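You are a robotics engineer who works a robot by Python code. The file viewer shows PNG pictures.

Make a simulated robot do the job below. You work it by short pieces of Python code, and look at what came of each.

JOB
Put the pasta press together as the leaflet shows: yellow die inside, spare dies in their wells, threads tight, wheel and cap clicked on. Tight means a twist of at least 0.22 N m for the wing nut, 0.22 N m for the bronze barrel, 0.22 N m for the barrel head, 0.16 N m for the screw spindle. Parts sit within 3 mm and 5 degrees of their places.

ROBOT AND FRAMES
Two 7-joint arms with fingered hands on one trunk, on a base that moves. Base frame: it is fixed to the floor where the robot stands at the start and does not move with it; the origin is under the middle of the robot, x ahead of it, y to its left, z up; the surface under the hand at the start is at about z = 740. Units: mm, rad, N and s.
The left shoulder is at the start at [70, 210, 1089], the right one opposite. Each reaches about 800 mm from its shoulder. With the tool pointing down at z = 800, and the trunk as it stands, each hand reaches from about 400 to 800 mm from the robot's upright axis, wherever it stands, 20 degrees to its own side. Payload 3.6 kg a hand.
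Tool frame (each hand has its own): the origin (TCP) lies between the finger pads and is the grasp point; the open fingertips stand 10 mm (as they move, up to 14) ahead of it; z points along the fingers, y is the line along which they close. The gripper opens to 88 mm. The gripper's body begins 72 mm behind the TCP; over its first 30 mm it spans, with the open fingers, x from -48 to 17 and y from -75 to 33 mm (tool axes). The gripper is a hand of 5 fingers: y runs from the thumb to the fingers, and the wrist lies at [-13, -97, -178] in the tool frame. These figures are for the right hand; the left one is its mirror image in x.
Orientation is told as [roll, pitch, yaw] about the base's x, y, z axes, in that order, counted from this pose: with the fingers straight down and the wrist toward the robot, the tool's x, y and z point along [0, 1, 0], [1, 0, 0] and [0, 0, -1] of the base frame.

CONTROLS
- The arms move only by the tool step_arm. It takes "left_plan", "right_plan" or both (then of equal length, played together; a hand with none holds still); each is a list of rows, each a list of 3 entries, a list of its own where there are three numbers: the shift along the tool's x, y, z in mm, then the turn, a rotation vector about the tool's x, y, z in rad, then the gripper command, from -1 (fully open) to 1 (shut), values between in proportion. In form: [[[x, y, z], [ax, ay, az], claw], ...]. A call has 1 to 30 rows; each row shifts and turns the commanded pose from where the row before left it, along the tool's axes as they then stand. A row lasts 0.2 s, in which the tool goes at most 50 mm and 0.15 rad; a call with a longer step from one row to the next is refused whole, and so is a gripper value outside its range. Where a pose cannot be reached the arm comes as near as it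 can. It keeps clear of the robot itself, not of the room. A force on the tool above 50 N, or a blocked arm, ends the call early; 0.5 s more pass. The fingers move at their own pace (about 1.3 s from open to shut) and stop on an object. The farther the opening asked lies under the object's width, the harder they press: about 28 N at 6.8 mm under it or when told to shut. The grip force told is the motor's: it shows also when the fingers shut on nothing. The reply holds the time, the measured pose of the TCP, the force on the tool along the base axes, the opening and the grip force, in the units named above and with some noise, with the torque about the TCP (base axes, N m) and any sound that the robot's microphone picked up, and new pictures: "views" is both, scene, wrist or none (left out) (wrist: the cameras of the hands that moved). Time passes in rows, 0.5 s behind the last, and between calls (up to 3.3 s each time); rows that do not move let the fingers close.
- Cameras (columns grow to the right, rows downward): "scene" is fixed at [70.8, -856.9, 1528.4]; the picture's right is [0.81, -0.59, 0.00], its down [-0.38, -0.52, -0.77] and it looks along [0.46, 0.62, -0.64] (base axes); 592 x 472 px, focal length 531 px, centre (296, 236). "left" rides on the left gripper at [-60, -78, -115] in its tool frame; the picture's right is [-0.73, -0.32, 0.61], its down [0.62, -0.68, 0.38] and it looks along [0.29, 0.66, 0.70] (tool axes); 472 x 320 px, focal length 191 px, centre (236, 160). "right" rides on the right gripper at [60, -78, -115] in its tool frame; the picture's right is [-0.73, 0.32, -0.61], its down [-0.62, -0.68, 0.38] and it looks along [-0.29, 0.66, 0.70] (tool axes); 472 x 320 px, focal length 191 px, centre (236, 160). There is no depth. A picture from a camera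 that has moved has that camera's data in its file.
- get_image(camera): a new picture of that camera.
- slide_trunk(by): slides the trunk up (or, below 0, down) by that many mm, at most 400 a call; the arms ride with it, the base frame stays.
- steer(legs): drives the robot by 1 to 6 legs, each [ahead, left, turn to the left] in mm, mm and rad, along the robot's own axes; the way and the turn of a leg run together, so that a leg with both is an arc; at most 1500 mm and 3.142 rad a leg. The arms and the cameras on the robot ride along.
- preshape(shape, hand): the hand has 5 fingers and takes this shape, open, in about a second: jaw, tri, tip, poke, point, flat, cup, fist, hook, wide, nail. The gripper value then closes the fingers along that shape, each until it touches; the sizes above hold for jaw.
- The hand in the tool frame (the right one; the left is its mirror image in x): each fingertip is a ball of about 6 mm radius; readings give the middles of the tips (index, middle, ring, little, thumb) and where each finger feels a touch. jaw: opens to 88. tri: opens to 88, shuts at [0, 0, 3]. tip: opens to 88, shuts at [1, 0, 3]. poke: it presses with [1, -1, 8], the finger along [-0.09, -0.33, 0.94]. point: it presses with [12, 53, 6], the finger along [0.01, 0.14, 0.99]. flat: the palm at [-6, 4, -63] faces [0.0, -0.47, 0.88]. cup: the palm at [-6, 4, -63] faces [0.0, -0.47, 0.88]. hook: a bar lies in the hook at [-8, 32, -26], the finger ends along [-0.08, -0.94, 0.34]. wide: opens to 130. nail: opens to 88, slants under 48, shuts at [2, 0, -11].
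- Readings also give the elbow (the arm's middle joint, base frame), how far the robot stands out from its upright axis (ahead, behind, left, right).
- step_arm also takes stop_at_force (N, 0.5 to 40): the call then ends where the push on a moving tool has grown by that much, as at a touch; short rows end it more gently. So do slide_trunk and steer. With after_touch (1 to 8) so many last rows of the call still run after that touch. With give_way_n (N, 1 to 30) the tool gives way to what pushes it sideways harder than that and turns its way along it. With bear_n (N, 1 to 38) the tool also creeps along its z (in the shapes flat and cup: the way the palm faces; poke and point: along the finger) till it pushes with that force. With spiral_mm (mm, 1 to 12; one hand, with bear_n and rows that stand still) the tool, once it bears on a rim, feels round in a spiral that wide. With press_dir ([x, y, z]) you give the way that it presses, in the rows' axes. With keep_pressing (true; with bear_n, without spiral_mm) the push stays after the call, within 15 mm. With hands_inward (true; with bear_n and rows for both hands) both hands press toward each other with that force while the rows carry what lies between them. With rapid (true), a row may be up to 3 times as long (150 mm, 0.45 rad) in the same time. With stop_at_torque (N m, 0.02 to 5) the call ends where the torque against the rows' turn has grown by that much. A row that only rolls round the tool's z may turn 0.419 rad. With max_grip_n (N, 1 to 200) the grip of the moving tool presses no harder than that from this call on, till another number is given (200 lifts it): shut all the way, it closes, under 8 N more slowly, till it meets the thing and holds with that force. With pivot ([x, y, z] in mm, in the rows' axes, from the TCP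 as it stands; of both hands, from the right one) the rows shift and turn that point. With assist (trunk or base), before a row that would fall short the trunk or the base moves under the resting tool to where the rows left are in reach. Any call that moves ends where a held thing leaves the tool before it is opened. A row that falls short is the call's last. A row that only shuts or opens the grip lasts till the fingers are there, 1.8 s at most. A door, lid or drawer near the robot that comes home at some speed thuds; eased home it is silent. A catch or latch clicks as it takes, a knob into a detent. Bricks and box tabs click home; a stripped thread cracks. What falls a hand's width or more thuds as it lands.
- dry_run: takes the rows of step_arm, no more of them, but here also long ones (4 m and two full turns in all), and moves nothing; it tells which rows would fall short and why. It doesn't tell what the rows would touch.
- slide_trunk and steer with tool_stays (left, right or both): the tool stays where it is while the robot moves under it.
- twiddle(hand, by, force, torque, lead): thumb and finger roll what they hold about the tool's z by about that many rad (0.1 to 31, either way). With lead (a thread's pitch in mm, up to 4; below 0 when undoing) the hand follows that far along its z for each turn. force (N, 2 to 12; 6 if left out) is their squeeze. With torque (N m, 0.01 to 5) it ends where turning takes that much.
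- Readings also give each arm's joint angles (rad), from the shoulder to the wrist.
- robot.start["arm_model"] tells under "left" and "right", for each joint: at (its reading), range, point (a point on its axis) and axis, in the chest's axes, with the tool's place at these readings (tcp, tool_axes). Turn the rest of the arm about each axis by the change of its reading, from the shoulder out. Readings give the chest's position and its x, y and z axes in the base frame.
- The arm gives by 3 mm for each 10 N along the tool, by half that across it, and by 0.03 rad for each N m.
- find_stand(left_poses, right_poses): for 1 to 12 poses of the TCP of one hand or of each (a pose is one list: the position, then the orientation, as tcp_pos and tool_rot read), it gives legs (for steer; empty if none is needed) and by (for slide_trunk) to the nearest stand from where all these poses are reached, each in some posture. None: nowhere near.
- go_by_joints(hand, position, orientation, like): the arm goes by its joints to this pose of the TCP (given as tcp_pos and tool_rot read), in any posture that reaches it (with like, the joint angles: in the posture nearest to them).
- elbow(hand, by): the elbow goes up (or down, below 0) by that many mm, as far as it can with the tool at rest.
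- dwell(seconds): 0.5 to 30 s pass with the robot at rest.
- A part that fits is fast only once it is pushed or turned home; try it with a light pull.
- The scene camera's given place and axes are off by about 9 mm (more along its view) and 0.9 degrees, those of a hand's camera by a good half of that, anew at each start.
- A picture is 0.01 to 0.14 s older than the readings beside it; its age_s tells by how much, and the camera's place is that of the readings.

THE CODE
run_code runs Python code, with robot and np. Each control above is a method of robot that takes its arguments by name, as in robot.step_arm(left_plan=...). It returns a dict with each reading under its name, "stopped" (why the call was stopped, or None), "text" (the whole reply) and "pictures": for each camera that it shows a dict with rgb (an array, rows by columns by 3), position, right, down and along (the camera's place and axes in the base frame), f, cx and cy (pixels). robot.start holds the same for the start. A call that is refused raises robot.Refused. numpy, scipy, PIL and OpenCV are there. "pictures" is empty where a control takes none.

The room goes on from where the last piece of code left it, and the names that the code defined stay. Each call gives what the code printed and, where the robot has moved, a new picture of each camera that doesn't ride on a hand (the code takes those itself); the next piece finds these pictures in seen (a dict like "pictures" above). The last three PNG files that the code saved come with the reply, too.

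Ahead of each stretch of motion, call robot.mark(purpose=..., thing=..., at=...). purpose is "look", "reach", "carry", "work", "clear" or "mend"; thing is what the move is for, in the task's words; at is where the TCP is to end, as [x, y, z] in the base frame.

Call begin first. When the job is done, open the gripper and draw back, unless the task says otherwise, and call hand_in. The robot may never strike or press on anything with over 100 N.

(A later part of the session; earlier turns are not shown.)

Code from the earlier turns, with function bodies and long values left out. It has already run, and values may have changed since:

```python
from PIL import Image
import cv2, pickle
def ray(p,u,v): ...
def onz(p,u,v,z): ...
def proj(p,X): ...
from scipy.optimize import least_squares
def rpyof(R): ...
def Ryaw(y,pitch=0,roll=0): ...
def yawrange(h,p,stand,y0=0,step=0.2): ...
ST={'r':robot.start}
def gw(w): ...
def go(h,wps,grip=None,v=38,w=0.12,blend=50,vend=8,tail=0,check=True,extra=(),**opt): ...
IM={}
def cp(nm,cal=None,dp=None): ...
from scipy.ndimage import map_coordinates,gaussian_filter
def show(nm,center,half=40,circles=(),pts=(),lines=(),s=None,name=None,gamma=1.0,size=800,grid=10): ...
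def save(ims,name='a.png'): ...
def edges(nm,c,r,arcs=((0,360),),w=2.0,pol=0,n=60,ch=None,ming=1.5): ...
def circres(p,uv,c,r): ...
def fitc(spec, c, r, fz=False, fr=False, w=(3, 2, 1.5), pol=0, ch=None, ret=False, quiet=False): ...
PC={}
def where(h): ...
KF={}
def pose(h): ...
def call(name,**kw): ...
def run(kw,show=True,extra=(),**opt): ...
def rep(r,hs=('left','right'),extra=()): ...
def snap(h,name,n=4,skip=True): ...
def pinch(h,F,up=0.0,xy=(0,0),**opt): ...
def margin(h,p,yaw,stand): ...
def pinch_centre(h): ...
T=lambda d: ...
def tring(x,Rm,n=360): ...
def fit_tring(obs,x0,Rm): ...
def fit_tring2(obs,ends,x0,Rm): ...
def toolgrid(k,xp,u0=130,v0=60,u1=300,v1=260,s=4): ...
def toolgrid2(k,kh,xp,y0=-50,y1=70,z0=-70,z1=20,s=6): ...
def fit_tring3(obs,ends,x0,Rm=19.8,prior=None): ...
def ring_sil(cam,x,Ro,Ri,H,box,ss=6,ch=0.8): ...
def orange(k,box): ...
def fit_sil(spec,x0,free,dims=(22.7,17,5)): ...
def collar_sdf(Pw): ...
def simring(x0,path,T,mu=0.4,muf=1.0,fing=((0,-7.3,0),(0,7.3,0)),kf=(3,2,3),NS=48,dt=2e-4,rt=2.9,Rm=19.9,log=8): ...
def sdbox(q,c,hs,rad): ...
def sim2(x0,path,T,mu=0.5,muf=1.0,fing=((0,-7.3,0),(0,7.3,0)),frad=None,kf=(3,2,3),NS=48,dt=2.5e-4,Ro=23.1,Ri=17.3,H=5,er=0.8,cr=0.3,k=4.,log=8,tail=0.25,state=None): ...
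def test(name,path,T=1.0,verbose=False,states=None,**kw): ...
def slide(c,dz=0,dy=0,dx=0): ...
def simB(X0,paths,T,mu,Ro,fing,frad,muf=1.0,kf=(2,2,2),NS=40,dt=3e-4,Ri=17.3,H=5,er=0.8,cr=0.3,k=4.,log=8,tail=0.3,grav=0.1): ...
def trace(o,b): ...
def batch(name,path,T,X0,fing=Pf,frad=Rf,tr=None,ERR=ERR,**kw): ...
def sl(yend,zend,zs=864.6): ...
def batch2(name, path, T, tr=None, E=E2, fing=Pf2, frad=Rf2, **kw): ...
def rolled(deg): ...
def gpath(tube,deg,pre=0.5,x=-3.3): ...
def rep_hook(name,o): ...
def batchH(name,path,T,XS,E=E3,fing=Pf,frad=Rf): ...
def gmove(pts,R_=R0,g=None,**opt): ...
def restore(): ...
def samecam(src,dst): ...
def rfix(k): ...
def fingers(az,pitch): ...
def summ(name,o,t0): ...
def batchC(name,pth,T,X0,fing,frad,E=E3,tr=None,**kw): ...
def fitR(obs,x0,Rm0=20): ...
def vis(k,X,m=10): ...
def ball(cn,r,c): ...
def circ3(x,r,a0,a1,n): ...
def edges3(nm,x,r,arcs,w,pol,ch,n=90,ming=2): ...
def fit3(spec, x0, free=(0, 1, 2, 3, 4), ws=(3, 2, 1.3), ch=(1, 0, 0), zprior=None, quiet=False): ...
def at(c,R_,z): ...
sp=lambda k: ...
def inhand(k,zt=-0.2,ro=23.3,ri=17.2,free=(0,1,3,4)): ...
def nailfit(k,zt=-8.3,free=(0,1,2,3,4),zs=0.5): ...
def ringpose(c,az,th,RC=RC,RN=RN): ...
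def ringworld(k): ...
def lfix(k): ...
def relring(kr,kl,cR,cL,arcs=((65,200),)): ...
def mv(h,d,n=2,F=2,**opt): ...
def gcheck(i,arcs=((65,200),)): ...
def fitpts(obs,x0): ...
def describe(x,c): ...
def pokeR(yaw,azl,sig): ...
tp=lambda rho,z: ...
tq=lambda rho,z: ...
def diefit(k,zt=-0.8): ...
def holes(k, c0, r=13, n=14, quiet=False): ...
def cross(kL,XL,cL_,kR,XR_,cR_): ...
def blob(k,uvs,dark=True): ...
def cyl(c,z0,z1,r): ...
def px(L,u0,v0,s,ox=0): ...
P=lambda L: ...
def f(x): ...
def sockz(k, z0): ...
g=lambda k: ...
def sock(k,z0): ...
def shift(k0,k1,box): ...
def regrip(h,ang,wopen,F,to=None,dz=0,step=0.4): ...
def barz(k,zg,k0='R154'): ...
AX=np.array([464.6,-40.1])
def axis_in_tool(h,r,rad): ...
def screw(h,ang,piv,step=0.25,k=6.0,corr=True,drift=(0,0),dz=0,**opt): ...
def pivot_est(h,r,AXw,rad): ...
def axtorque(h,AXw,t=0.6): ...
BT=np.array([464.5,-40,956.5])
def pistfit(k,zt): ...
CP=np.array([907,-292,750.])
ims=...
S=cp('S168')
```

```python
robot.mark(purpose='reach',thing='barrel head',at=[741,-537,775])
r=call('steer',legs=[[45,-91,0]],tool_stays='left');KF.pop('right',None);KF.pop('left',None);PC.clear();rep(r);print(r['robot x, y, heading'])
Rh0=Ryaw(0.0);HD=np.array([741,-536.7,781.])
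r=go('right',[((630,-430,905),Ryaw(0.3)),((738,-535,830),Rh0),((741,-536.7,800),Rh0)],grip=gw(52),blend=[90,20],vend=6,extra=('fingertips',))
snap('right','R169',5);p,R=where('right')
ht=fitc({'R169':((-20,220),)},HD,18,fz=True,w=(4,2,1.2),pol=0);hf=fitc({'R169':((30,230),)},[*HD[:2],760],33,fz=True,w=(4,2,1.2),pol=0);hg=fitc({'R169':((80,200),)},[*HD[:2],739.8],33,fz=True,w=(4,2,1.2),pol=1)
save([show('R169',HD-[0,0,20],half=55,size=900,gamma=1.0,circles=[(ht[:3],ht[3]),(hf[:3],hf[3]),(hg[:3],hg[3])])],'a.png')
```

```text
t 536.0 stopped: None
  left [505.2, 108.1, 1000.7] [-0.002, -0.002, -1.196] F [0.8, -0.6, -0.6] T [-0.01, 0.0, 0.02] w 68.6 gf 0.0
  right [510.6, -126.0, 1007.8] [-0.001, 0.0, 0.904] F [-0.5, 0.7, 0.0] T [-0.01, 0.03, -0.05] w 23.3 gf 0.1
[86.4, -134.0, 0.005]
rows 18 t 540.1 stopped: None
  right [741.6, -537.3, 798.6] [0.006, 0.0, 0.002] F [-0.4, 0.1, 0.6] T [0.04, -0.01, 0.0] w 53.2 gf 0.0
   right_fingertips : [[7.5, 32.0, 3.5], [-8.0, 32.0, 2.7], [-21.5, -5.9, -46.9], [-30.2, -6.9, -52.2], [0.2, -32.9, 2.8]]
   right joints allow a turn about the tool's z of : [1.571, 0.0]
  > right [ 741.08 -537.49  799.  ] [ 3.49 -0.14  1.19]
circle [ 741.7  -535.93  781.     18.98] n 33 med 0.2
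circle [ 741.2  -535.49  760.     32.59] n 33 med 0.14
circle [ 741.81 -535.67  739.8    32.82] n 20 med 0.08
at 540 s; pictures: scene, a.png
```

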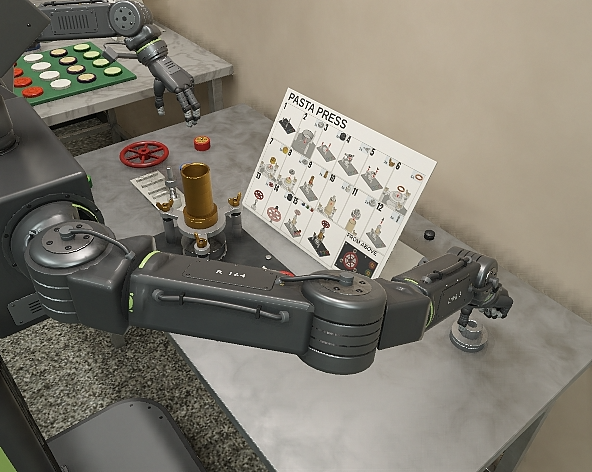

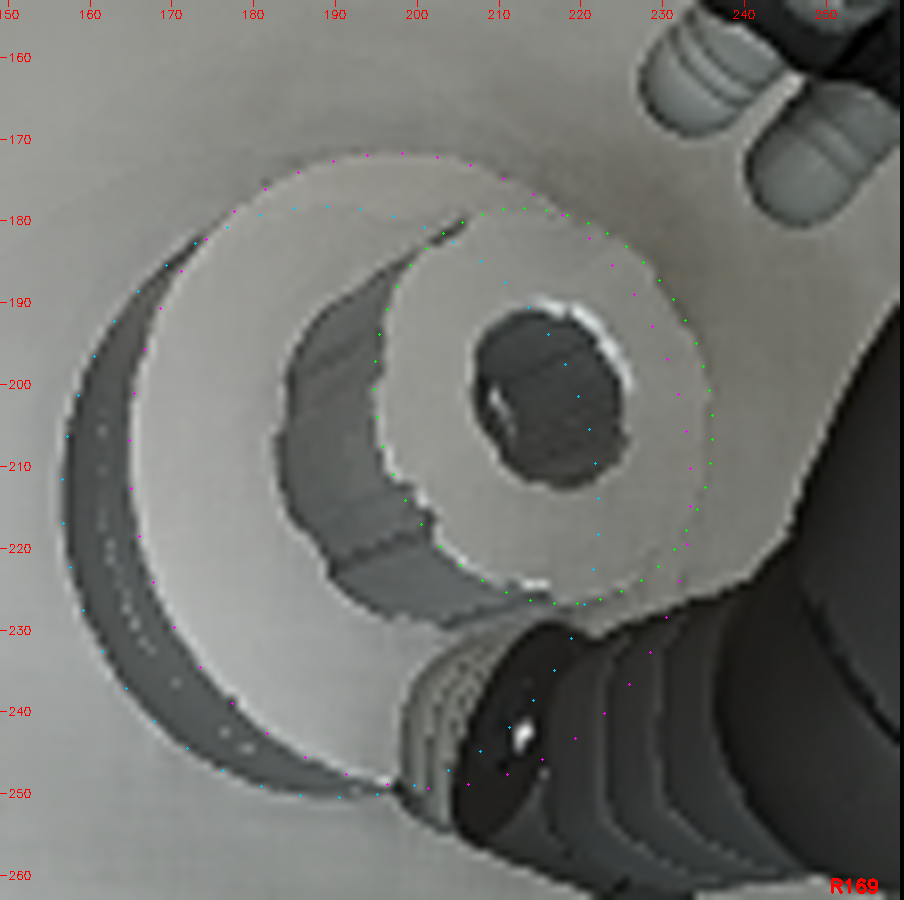

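```python
HD=np.array([741.7,-535.7,781.])
r=go('right',[(np.r_[HD[:2],775],Rh0)],v=15,vend=5,check=False)
r=pinch('right',24)
snap('right','R170',3)
robot.mark(purpose='carry',thing='barrel head',at=[464.5,-40,985])
p,R=pose('right');r=go('right',[(p+[0,0,22],R)],v=14,vend=12,check=False,tail=2,extra=('fingertips',))
snap('right','R171',4);p,R=where('right')
def headfit(k,zb):
    p,R=IM[k]['tcp'];a=np.degrees(np.arctan2(R[1,1],R[0,1]))
    b=fitc({k:((a+35,a+200),)},p+R@np.array([0,0,zb-20]),32.6,fz=True,fr=True,w=(3,2,1.2),pol=0,quiet=True)
    g_=fitc({k:((a+85,a+200),)},p+R@np.array([0,0,zb]),32.8,fz=True,fr=True,w=(3,2,1.2),pol=0,quiet=True)
    print(k,'flange top in tool',R.T@(b[:3]-p),'bottom',R.T@(g_[:3]-p));return b,g_
zb=IM['R170']['tcp'][0][2]-739.8
b0,g0=headfit('R170',zb);b1,g1=headfit('R171',zb)
save([show('R170',b0[:3],half=55,size=700,gamma=1.0,circles=[(b0[:3],32.6),(g0[:3],32.8)]),show('R171',b1[:3],half=55,size=700,gamma=1.0,circles=[(b1[:3],32.6),(g1[:3],32.8)])],'a.png')
```

```text
rows 3 t 541.2 stopped: None
  right [741.5, -535.7, 773.9] [0.006, 0.0, 0.002] F [-0.7, 0.6, -0.4] T [0.03, -0.02, -0.03] w 53.2 gf 0.1
   right joints allow a turn about the tool's z of : [0.0, 0.0]
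rows 1 t 543.2 stopped: None
  right [741.5, -535.6, 773.7] [0.004, 0.0, 0.002] F [0.3, -0.1, 0.0] T [0.01, -0.02, 0.01] w 26.7 gf 20.6
   right_mean force : [0.05, 0.06, 0.13]
   right_fingertips : [[7.5, 19.8, 3.0], [-7.8, 20.8, 2.7], [-20.7, -6.4, -50.9], [-30.3, -7.0, -55.9], [0.4, -23.5, 3.3]]
   right_touch : [[7.8, 16.6, 2.5], [-7.9, 16.0, 3.1], None, None, [0.2, -19.9, 2.9]]
   right joints allow a turn about the tool's z of : [0.0, 0.0]
rows 4 t 544.2 stopped: None
  right [742.8, -535.6, 796.3] [0.004, 0.001, 0.002] F [-0.1, -0.5, -1.1] T [0.0, 0.03, 0.02] w 24.4 gf 23.9
   right_mean force : [-0.21, 0.03, -0.47]
   right_fingertips : [[6.1, 19.2, 2.5], [-7.8, 20.8, 2.7], [-21.2, -4.4, -55.2], [-30.8, -5.1, -59.3], [0.9, -23.0, 3.4]]
   right_touch : [[6.2, 16.2, 3.9], [-7.4, 15.6, 3.2], None, None, [0.5, -19.6, 2.8]]
   right joints allow a turn about the tool's z of : [1.571, 0.0]
  > right [ 742.04 -535.99  796.11] [3.19 0.15 1.52]
R170 flange top in tool [ 0.18 -2.45 14.19] bottom [-0.08 -1.91 34.19]
R171 flange top in tool [ 0.42 -2.22 14.19] bottom [ 0.55 -1.75 34.19]
at 544 s; pictures: scene, a.png
```

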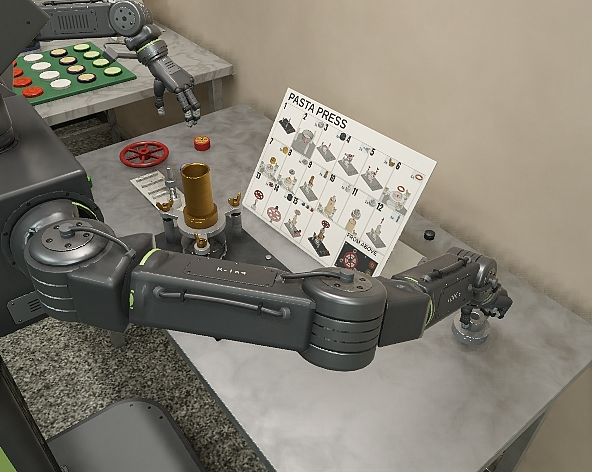

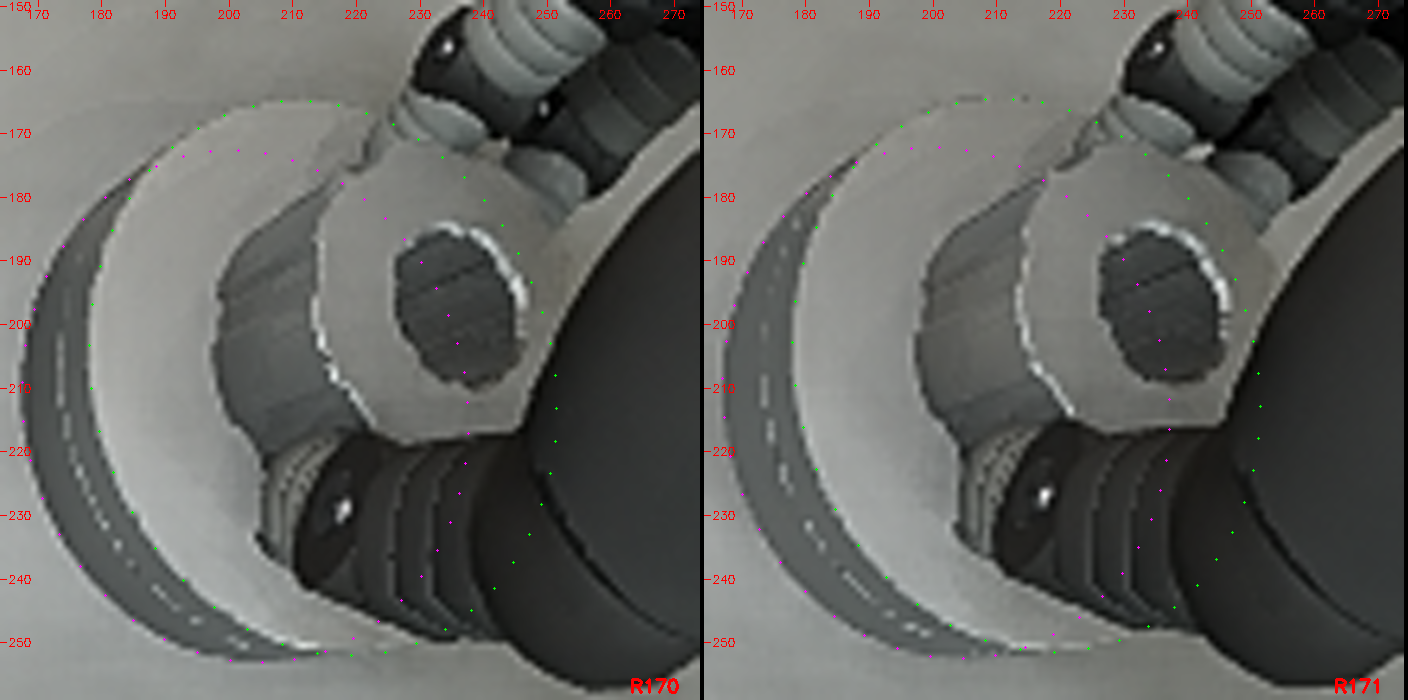

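```python
HO=np.array([0.4,-2.0,34.2]);Rh2=Ryaw(2.2);ph=np.r_[np.array([464.6,-40])-(Rh2@HO)[:2],996]
r=go('right',[((650,-460,900),Ryaw(0.45)),((520,-180,1018),Ryaw(1.55)),(ph+[2,-8,17],Rh2),(ph,Rh2)],w=0.13,blend=[70,70,14],vend=4,tail=1)
snap('right','R172',5);snap('left','L172',5);p,R=where('right');where('left')
g1=p+R@HO
save([show('R172',BT+[0,0,10],half=60,size=780,gamma=0.9,circles=[(g1,32.8),([464.6,-40,956.5],28.2),([464.6,-40,862.6],34.8)]),show('L172',BT+[0,0,15],half=45,size=780,gamma=0.8,circles=[(g1,32.8),(BT,28.2)])],'a.png')
```

```text
rows 23 t 550.1 stopped: None
  right [466.0, -36.4, 995.0] [0.004, 0.008, 2.193] F [0.1, -0.7, -2.2] T [0.02, 0.03, 0.01] w 22.9 gf 23.8
   right_touch : [[5.8, 15.3, 2.8], [-6.1, 16.7, 2.7], None, None, [-1.3, -20.5, 3.5]]
   right joints allow a turn about the tool's z of : [2.793, -0.524]
  > right [464.9  -37.44 995.41] [   3.46    4.95 2194.93]
  > left [ 504.47  107.13 1000.1 ] [   -2.39    -1.47 -1195.97]
at 550 s; pictures: scene, a.png
```

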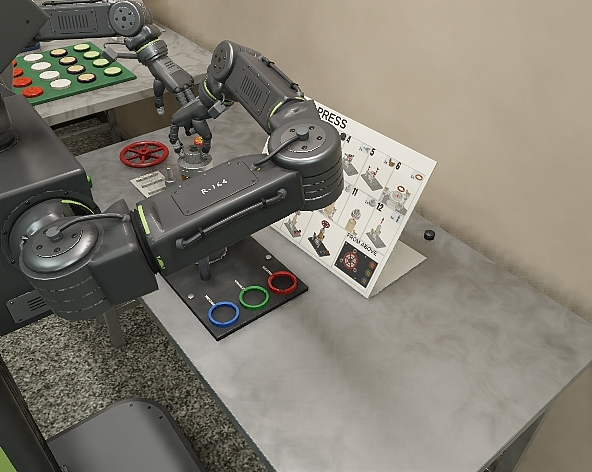

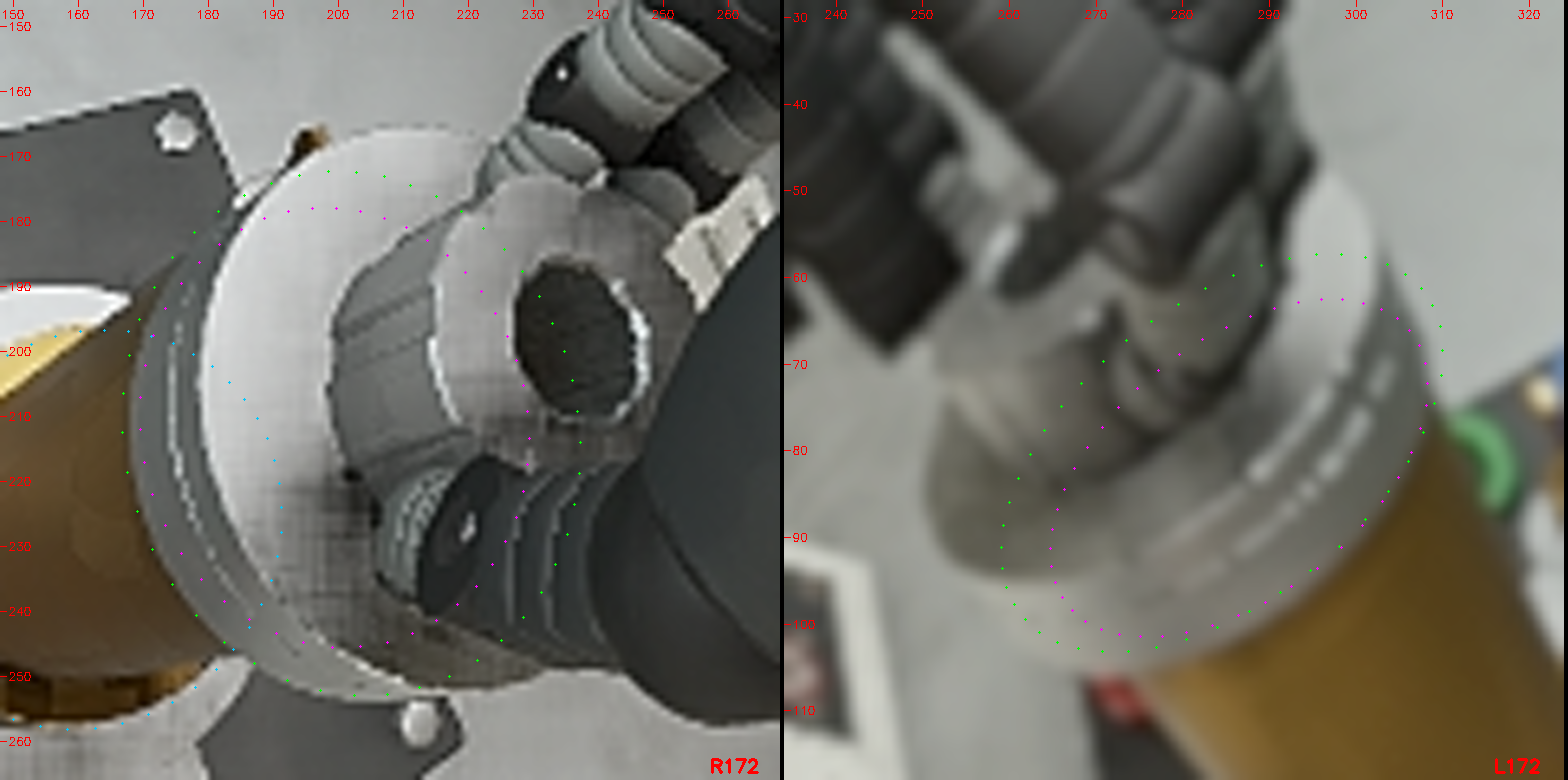

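```python
def siledges(k,c,r,zs,w=2.5,ch=(1,0,-1),sides=(-1,1)):
    p=cp(k);g=p['rgb'].astype(float)@np.array(ch,float);d=np.array(c[:2])-p['position'][:2];D=np.linalg.norm(d);d/=D;n=np.array([-d[1],d[0]]);out=[];ts=np.arange(-w,w+.01,.1)
    for sg in sides:
        q=np.array(c[:2])+sg*r*np.sqrt(1-(r/D)**2)*n-d*r*r/D
        for z in zs:
            uv=proj(p,np.r_[q,z]);t=proj(p,np.r_[q,z+1])-uv;nn=np.array([t[1],-t[0]]);nn/=np.linalg.norm(nn)
            f=lambda t:map_coordinates(g,[uv[1]+nn[1]*t-.5,uv[0]+nn[0]*t-.5],order=1)
            e=gaussian_filter(abs(f(ts+.7)-f(ts-.7)),3,mode='nearest');i=e.argmax()
            if 0<i<len(ts)-1:
                o,dr=ray(p,*(uv+nn*ts[i]));dh=dr[:2]/np.linalg.norm(dr[:2]);out.append((sg,z,(np.array([-dh[1],dh[0]])@(o[:2]-np.array(c[:2])))))
    return np.array(out),n
for k,zs in(('R172',np.arange(885,935,5)),('L172',np.arange(880,945,6))):
    E,n=siledges(k,[464.6,-40],28.2,zs,ch=(1,1,1));a=np.median(E[E[:,0]<0,2]);b=np.median(E[E[:,0]>0,2]);print(k,n,'edges',a,b,'axis shift along n',(a+b)/2)
Image.fromarray(np.hstack([show('R172',[464.6,-40,900],half=60,size=780,gamma=0.8,circles=[([464.6,-40,862.6],34.8),([464.6,-40,838.8],34.8),([464.6,-40,838.8],49.9),([464.6,-40,862.6],28.2)]),show('L172',[464.6,-40,890],half=55,size=780,gamma=0.8,circles=[([464.6,-40,862.6],34.8),([464.6,-40,838.8],34.8),([464.6,-40,838.8],49.9),([464.6,-40,862.6],28.2)])])).save('a.png')
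```

```text
R172 [-1.    0.02] edges -27.318895390364727 28.949481195208598 axis shift along n 0.8152929024219358
L172 [0.98 0.2 ] edges -27.861449572078847 28.408930727703755 axis shift along n 0.273740577812454
at 550 s; pictures: a.png
```

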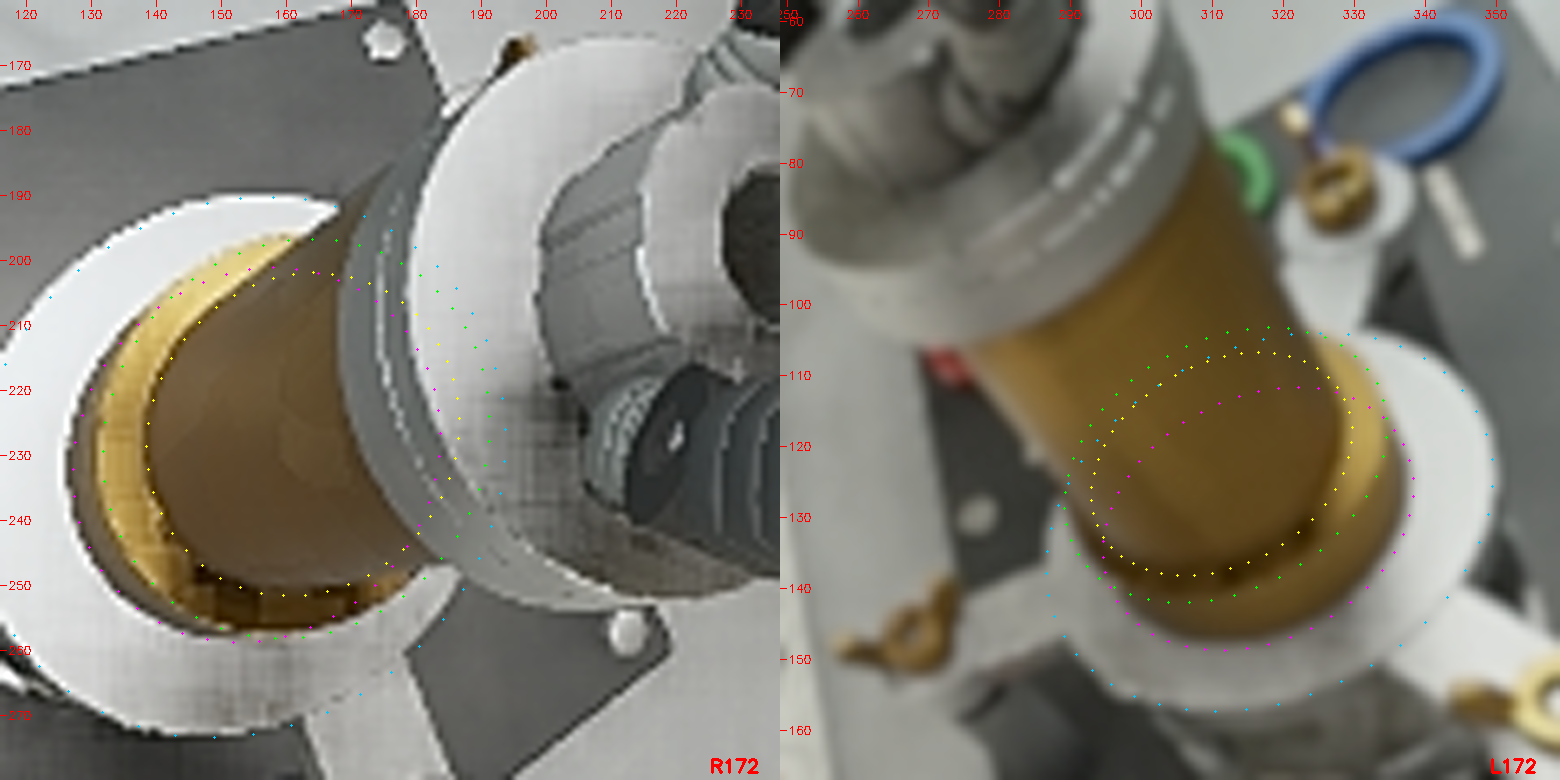

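```python
aR=fitc({'R172':((135,225),(255,345))},[464.6,-40,838.8],49.86,fz=True,fr=True,w=(2.5,1.5,1.2),pol=-1)
aR2=fitc({'R172':((200,340),)},[464.6,-40,839],34.8,fz=True,fr=True,w=(2.5,1.5,1.2),pol=1)
aL=fitc({'L172':((15,105),(140,225))},[464.6,-40,838.8],49.86,fz=True,fr=True,w=(2.5,1.5,1.2),pol=-1)
aL2=fitc({'L172':((50,185),)},[464.6,-40,839],34.8,fz=True,fr=True,w=(2.5,1.5,1.2),pol=1)
hR=fitc({'R172':((205,335),)},g1,32.8,fz=True,fr=True,w=(2.5,1.5,1.2),pol=0,ch=(1,0.5,-1))
hR2=fitc({'R172':((170,335),)},g1+[0,0,20],32.6,fz=True,fr=True,w=(2.5,1.5,1.2),pol=0)
hL=fitc({'L172':((65,170),)},g1+[1,1.5,0],32.8,fz=True,fr=True,w=(3,2,1.2),pol=0,ch=(-1,0,1.5))
cross('L172',hL,(aL+aL2)/2,'R172',hR,(aR+aR2)/2)
save([show('R172',BT+[0,0,10],half=60,size=780,gamma=0.9,circles=[(hR[:3],32.8),(hR2[:3],32.6)]),show('L172',BT+[0,0,15],half=45,size=780,gamma=0.8,circles=[(hL[:3],32.8),(hL[:3]+[0,0,20],32.8)])],'a.png')
```

```text
circle [463.64 -40.83 838.8   49.86] n 29 med 0.11
circle [463.51 -40.77 839.    34.8 ] n 23 med 0.19
circle [463.98 -39.83 838.8   49.86] n 28 med 0.13
circle [464.81 -40.88 839.    34.8 ] n 22 med 0.15
circle [466.28 -39.85 961.22  32.8 ] n 19 med 0.23
circle [467.02 -39.3  981.22  32.6 ] n 26 med 0.14
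circle [467.96 -35.8  961.22  32.8 ] n 17 med 0.1
left alone [  3.57   4.56 961.22] right alone [  2.7    0.95 961.22] crossed [  2.75   2.14 959.27] [  4.08   2.32 959.42]
at 550 s; pictures: a.png
```

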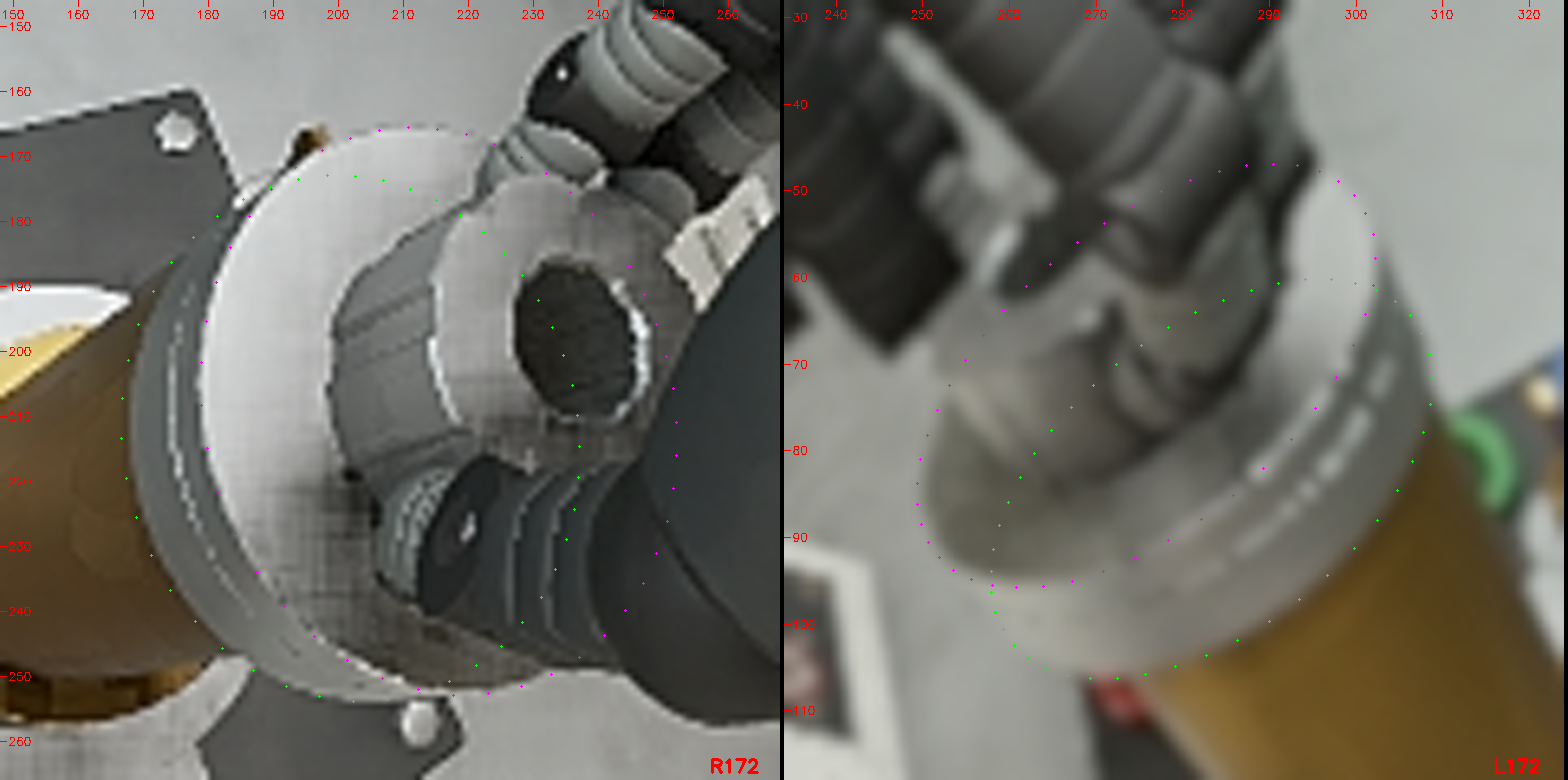

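```python
r=mv('right',[[-1.6,-1.2,0],[-1.5,-1.1,-0.5]]+[[0,0,-2.2]]*8,F=3,extra=('fingertips',))
snap('right','R173',4);snap('left','L173',4);p,R=where('right')
def headrel(i):
    kr,kl='R%d'%i,'L%d'%i;p,R=IM[kr]['tcp'];g1=p+R@HO;a=np.degrees(np.arctan2(R[1,1],R[0,1]))-126
    aR=fitc({kr:((135+a,225+a),(255+a,345+a))},[464,-40.5,838.8],49.86,fz=True,fr=True,w=(2.5,1.5,1.2),pol=-1,quiet=True)
    aL=fitc({kl:((15,105),(140,225))},[464.2,-40,838.8],49.86,fz=True,fr=True,w=(2.5,1.5,1.2),pol=-1,quiet=True)
    hR=fitc({kr:((170+a,335+a),)},g1+[0,0,20],32.6,fz=True,fr=True,w=(2.5,1.5,1.2),pol=0,quiet=True);hR[2]-=20
    hL=fitc({kl:((65,170),)},g1+[1,2,0],32.8,fz=True,fr=True,w=(3,2,1.2),pol=0,ch=(-1,0,1.5),quiet=True)
    cross(kl,hL,aL,kr,hR,aR)
    save([show(kr,BT+[0,0,5],half=60,size=780,gamma=0.9,circles=[(hR[:3],32.8),(hR[:3]+[0,0,20],32.6)]),show(kl,BT+[0,0,5],half=45,size=780,gamma=0.8,circles=[(hL[:3],32.8),(hL[:3]+[0,0,20],32.8)])],'a.png')
headrel(173)
```

```text
rows 10 t 551.9 stopped: stopped in row 7 (right hand): the force on the tool changed by as much as was asked; the commanded pose now lies on the row's line, as far along as the tool got
  right [463.9, -38.5, 990.1] [0.004, 0.008, 2.195] F [-0.2, -1.0, -0.8] T [0.01, 0.0, 0.05] w 23.2 gf 24.3
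   right_fingertips : [[7.8, 18.3, 2.3], [-6.8, 18.5, 2.9], [-22.4, -2.7, -55.6], [-30.8, -5.1, -59.3], [-0.5, -23.6, 2.4]]
   right_touch : [[7.5, 14.8, 2.9], [-5.9, 16.2, 3.2], None, None, [-1.3, -20.0, 2.7]]
   right joints allow a turn about the tool's z of : [2.793, -0.698]
  > right [463.61 -39.4  990.24] [   3.47    6.96 2195.46]
left alone [  0.99   0.8  956.06] right alone [ -0.23  -0.96 956.06] crossed [ -0.2   -0.37 955.1 ] [  1.2   -0.2  955.24]
at 552 s; pictures: scene, a.png
```

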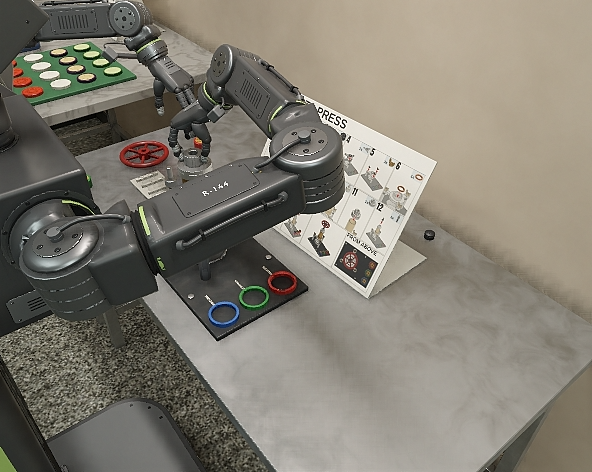

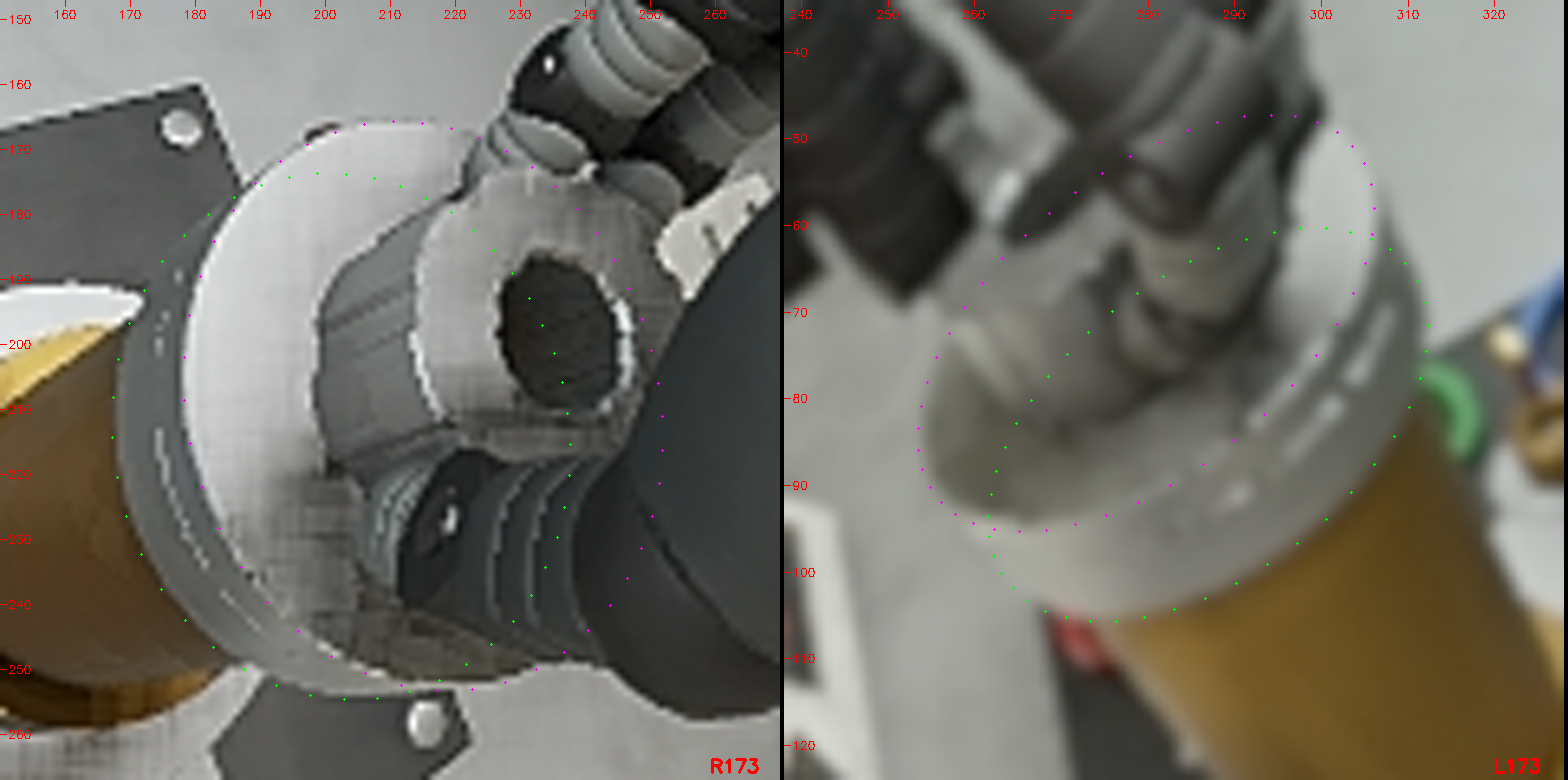

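```python
robot.mark(purpose='work',thing='barrel head',at=[464,-39.5,975])
r=run({'right_plan':[[[0,0,0],[0,0,0],1]]*5},bear_n=5,extra=('fingertips',))
snap('right','R174',4);snap('left','L174',4);p,R=where('right');headrel(174)
```

```text
rows 5 t 553.1 stopped: None
  right [463.9, -38.4, 989.8] [0.004, 0.008, 2.195] F [1.6, 0.3, 4.3] T [-0.02, -0.01, 0.05] w 23.7 gf 24.1
   right_mean force : [2.37, 0.58, 2.01]
   right_fingertips : [[7.8, 18.3, 2.3], [-6.8, 18.5, 2.9], [-22.4, -2.7, -55.6], [-30.8, -5.1, -59.3], [1.0, -22.7, 2.9]]
   right_touch : [[7.2, 15.8, 2.8], [-6.1, 16.0, 2.7], None, None, [0.0, -20.2, 2.9]]
   right joints allow a turn about the tool's z of : [2.793, -0.698]
  > right [463.64 -39.28 989.99] [   2.74    6.81 2195.32]
left alone [  0.96   0.56 955.8 ] right alone [ -0.29  -0.72 955.8 ] crossed [ -0.27  -0.29 955.1 ] [  1.1   -0.12 955.25]
at 553 s; pictures: scene, a.png
```

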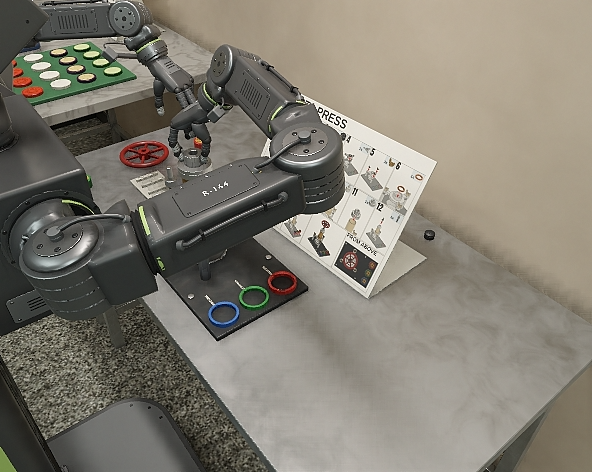

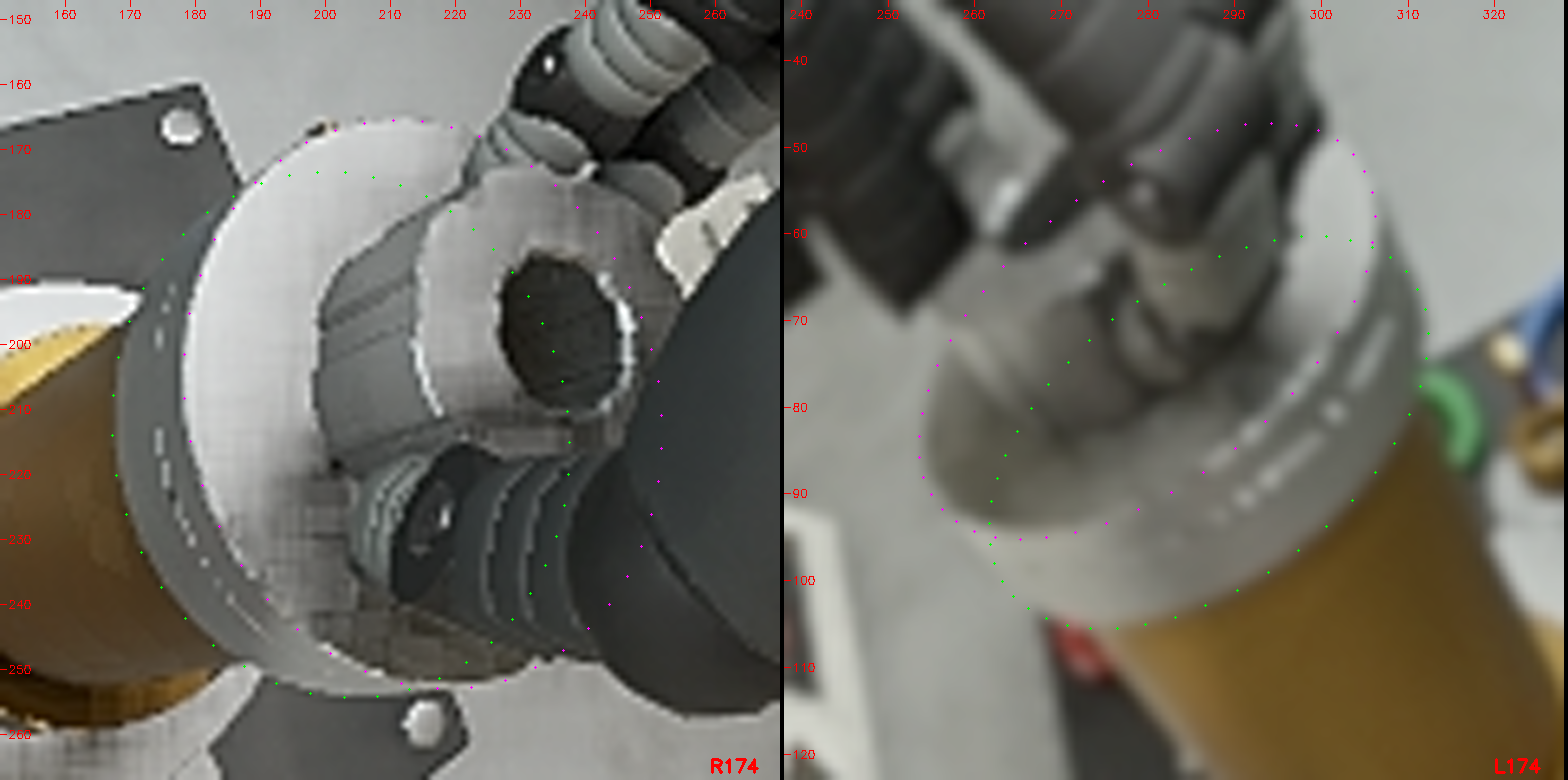

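```python
r=screw('right',2.4,(0.5,-2.4,0),step=0.27,bear_n=4,stop_at_torque=0.3)
snap('right','R175',4);snap('left','L175',4);p,R=where('right')
def headzL(k,zg):
    aL=fitc({k:((15,105),(140,225))},[464.2,-40,838.8],49.86,fz=True,fr=True,w=(2.5,1.5,1.2),pol=-1,quiet=True);c_=cp(k)
    for it in range(3):
        Ed=edges(k,[aL[0]+1,aL[1],zg],32.8,((70,165),),3-it*0.7,0,ch=(-1,0,1.5))
        zg=least_squares(lambda z:circres(c_,Ed,np.array([aL[0]+1,aL[1],z[0]]),32.8),[zg],loss='soft_l1',f_scale=0.3).x[0]
    print(k,'head bottom %.2f'%zg,aL[:2]);return zg
headzL('L174',955);headzL('L175',954)
save([show('L174',BT+[0,0,5],half=45,size=700,gamma=0.8),show('L175',BT+[0,0,5],half=45,size=700,gamma=0.8)],'a.png')
```

```text
screw t 555.6 stopped: None
  right [465.5, -39.4, 989.1] [-0.005, -0.002, -0.204] F [1.1, 6.1, 1.3] T [0.0, 0.04, 0.03] w 24.2 gf 23.8
   right_touch : [[7.0, 15.6, 2.8], [-5.4, 15.8, 3.1], None, None, [2.5, -19.2, 2.5]]
   right joints allow a turn about the tool's z of : [0.524, -2.967]
  > right [465.76 -40.12 989.39] [  -4.75   -1.73 -203.73]
L174 head bottom 955.26 [463.94 -39.96]
L175 head bottom 954.21 [463.97 -40.07]
at 556 s; pictures: scene, a.png
```

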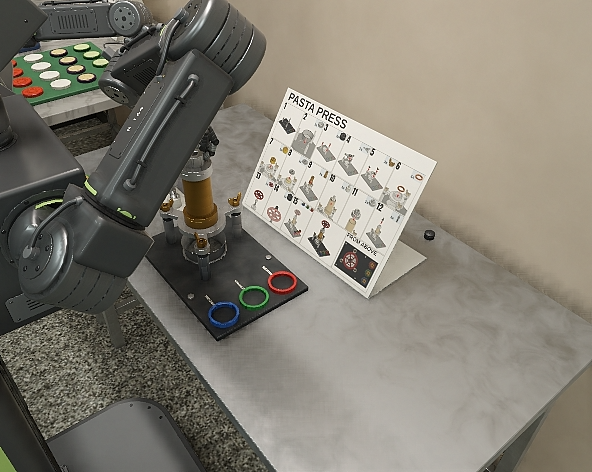

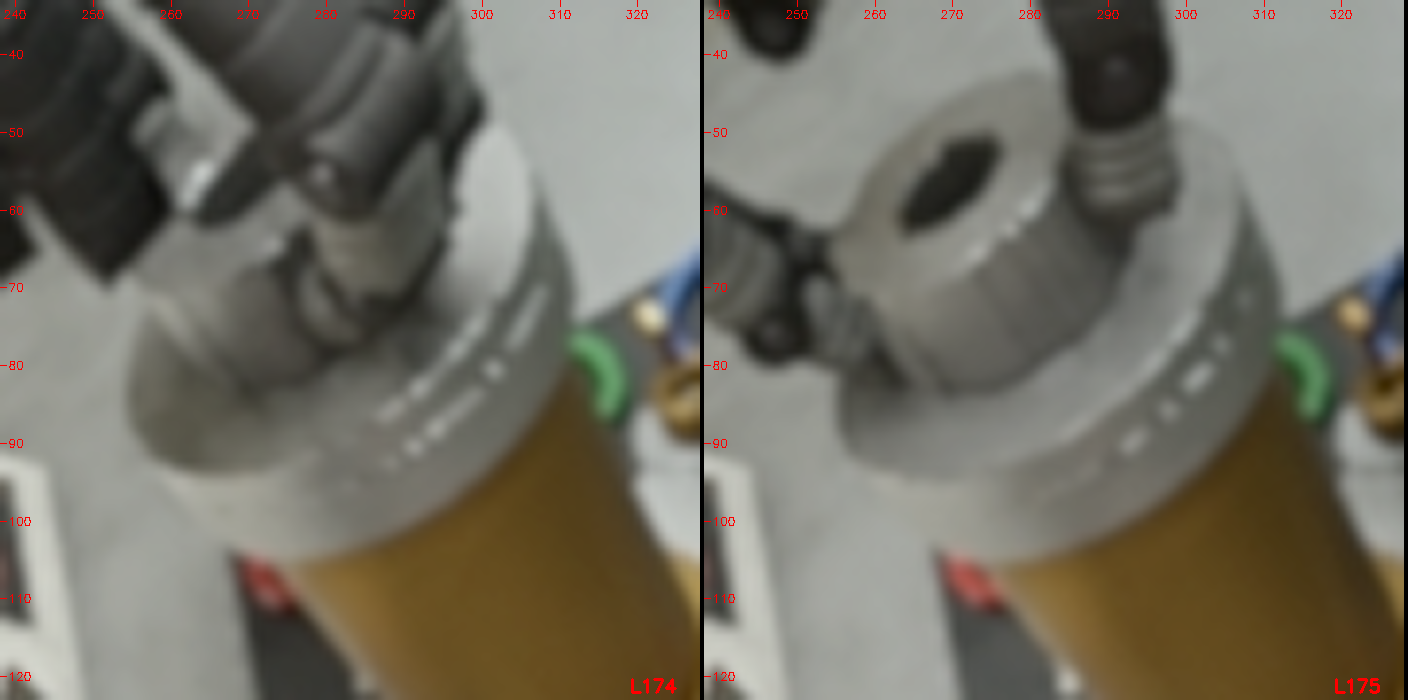

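```python
robot.mark(purpose='reach',thing='screw spindle',at=[489.7,154,823])
Rs0=Ryaw(-0.5)
r=go('left',[((495,150,930),Ryaw(-0.7)),((489.7,154,875),Rs0)],grip=gw(46),blend=25,vend=6)
snap('left','L176',5);where('left')
SP=np.array([489.7,154,856.])
save([show('L176',SP-[0,0,45],half=55,size=900,gamma=0.9,circles=[(SP,6),(SP-[0,0,30],14.5),(SP-[0,0,44],14.5),([*SP[:2],768],19)])],'a.png')
robot.mark(purpose='work',thing='barrel head',at=[464,-39.5,978])
print(robot.dry_run(right_plan=[[[0,0,0],[0,0,0.2],1]]*4)['text'][:300])
print(robot.dry_run(right_plan=[[[0,0,0],[0,0,-0.3],1]]*10)['text'][:300])
```

```text
rows 10 t 559.1 stopped: None
  left [490.5, 151.9, 876.0] [0.0, -0.001, -0.498] F [-0.6, -0.8, 0.2] T [-0.01, -0.01, -0.01] w 45.1 gf 0.1
   right_touch : [[8.3, 15.8, 2.5], [-5.9, 15.6, 2.9], None, None, [0.9, -20.4, 2.1]]
   left joints allow a turn about the tool's z of : [2.094, -0.873]
  > left [490.36 152.29 876.1 ] [  -0.46   -0.84 -498.84]
right hand would fall short: row 4 (row 4: the arm would meet the robot's body; short by 0.0 mm and 0.244 rad; no clear posture reaches the last pose from here; it does with the base 71.0 mm ahead and 71.0 to the left; it does with the tool turned by [0.227, 0.14, 0.0] rad about the base axes; with 
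every row is in reach
right fingertips at the last pose, as now bent (base frame): [[444.0, -44.0, 985.0], [449.0, -30.0, 985.0], [475.0, -22.0, 1043.0], [480.0, -15.0, 1047.0], [486.0, -52.0, 985.0]]
at 559 s; pictures: scene, a.png
```

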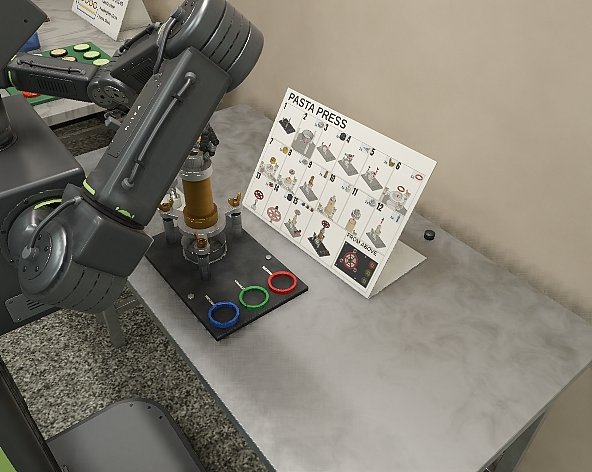

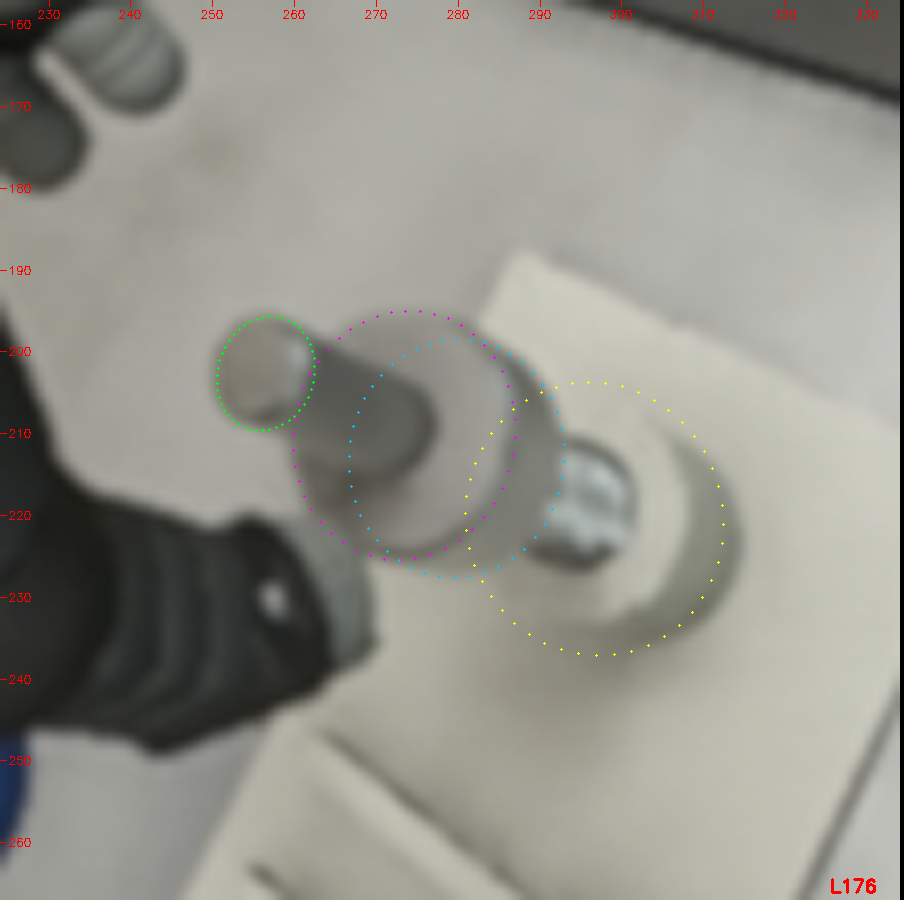

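```python
import inspect
robot.mark(purpose="work",thing="barrel head",at=[464.6,-40.1,988.0])
r=regrip('right',2.8,52,24,to=AX,dz=0)
pv=pivot_est('right',r,AX,22);where('right')
```

```text
rows 10 t 565.0 stopped: None
  right [464.2, -42.5, 987.0] [0.002, 0.003, 2.591] F [-1.6, -0.2, -0.3] T [0.04, 0.0, -0.04] w 29.4 gf 18.2
   right_fingertips : [[7.0, 21.0, 2.7], [-7.5, 21.8, 3.4], [-20.8, -6.0, -51.1], [-29.7, -6.6, -55.9], [0.8, -21.6, 2.6]]
   right_touch : [[6.5, 18.3, 2.7], [-6.4, 18.7, 3.1], None, None, [0.7, -17.5, 1.9]]
   right joints allow a turn about the tool's z of : [1.92, -0.175]
pivot by tips [-0.99  0.48] by world [-2.25  0.61]
  > right [463.94 -42.34 987.35] [   1.4     2.73 2592.08]
at 565 s; pictures: scene
```

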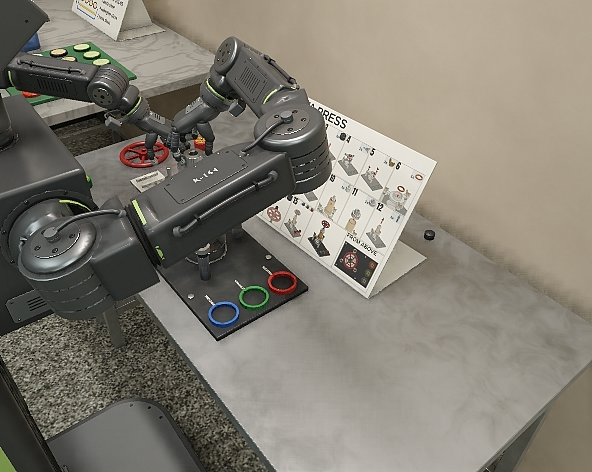

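```python
r=screw('right',3.2,pv,step=0.3,bear_n=2,stop_at_torque=0.3)
where('right');axtorque('right',AX)
```

```text
screw t 568.1 stopped: None
  right [466.2, -39.0, 985.9] [0.002, -0.012, -0.603] F [-0.3, 6.0, 0.3] T [0.1, 0.08, 0.03] w 26.0 gf 23.8
   right_touch : [[5.8, 16.0, 2.3], [-6.4, 16.8, 3.4], None, None, [0.2, -19.1, 2.6]]
   right joints allow a turn about the tool's z of : [0.0, -3.491]
  > right [466.32 -38.65 985.91] [   3.09  -11.53 -603.81]
at rest: F [-1.42  6.39  0.6 ] T [0.06, -0.01, 0.0] about the axis 0.013
at 569 s; pictures: scene
```

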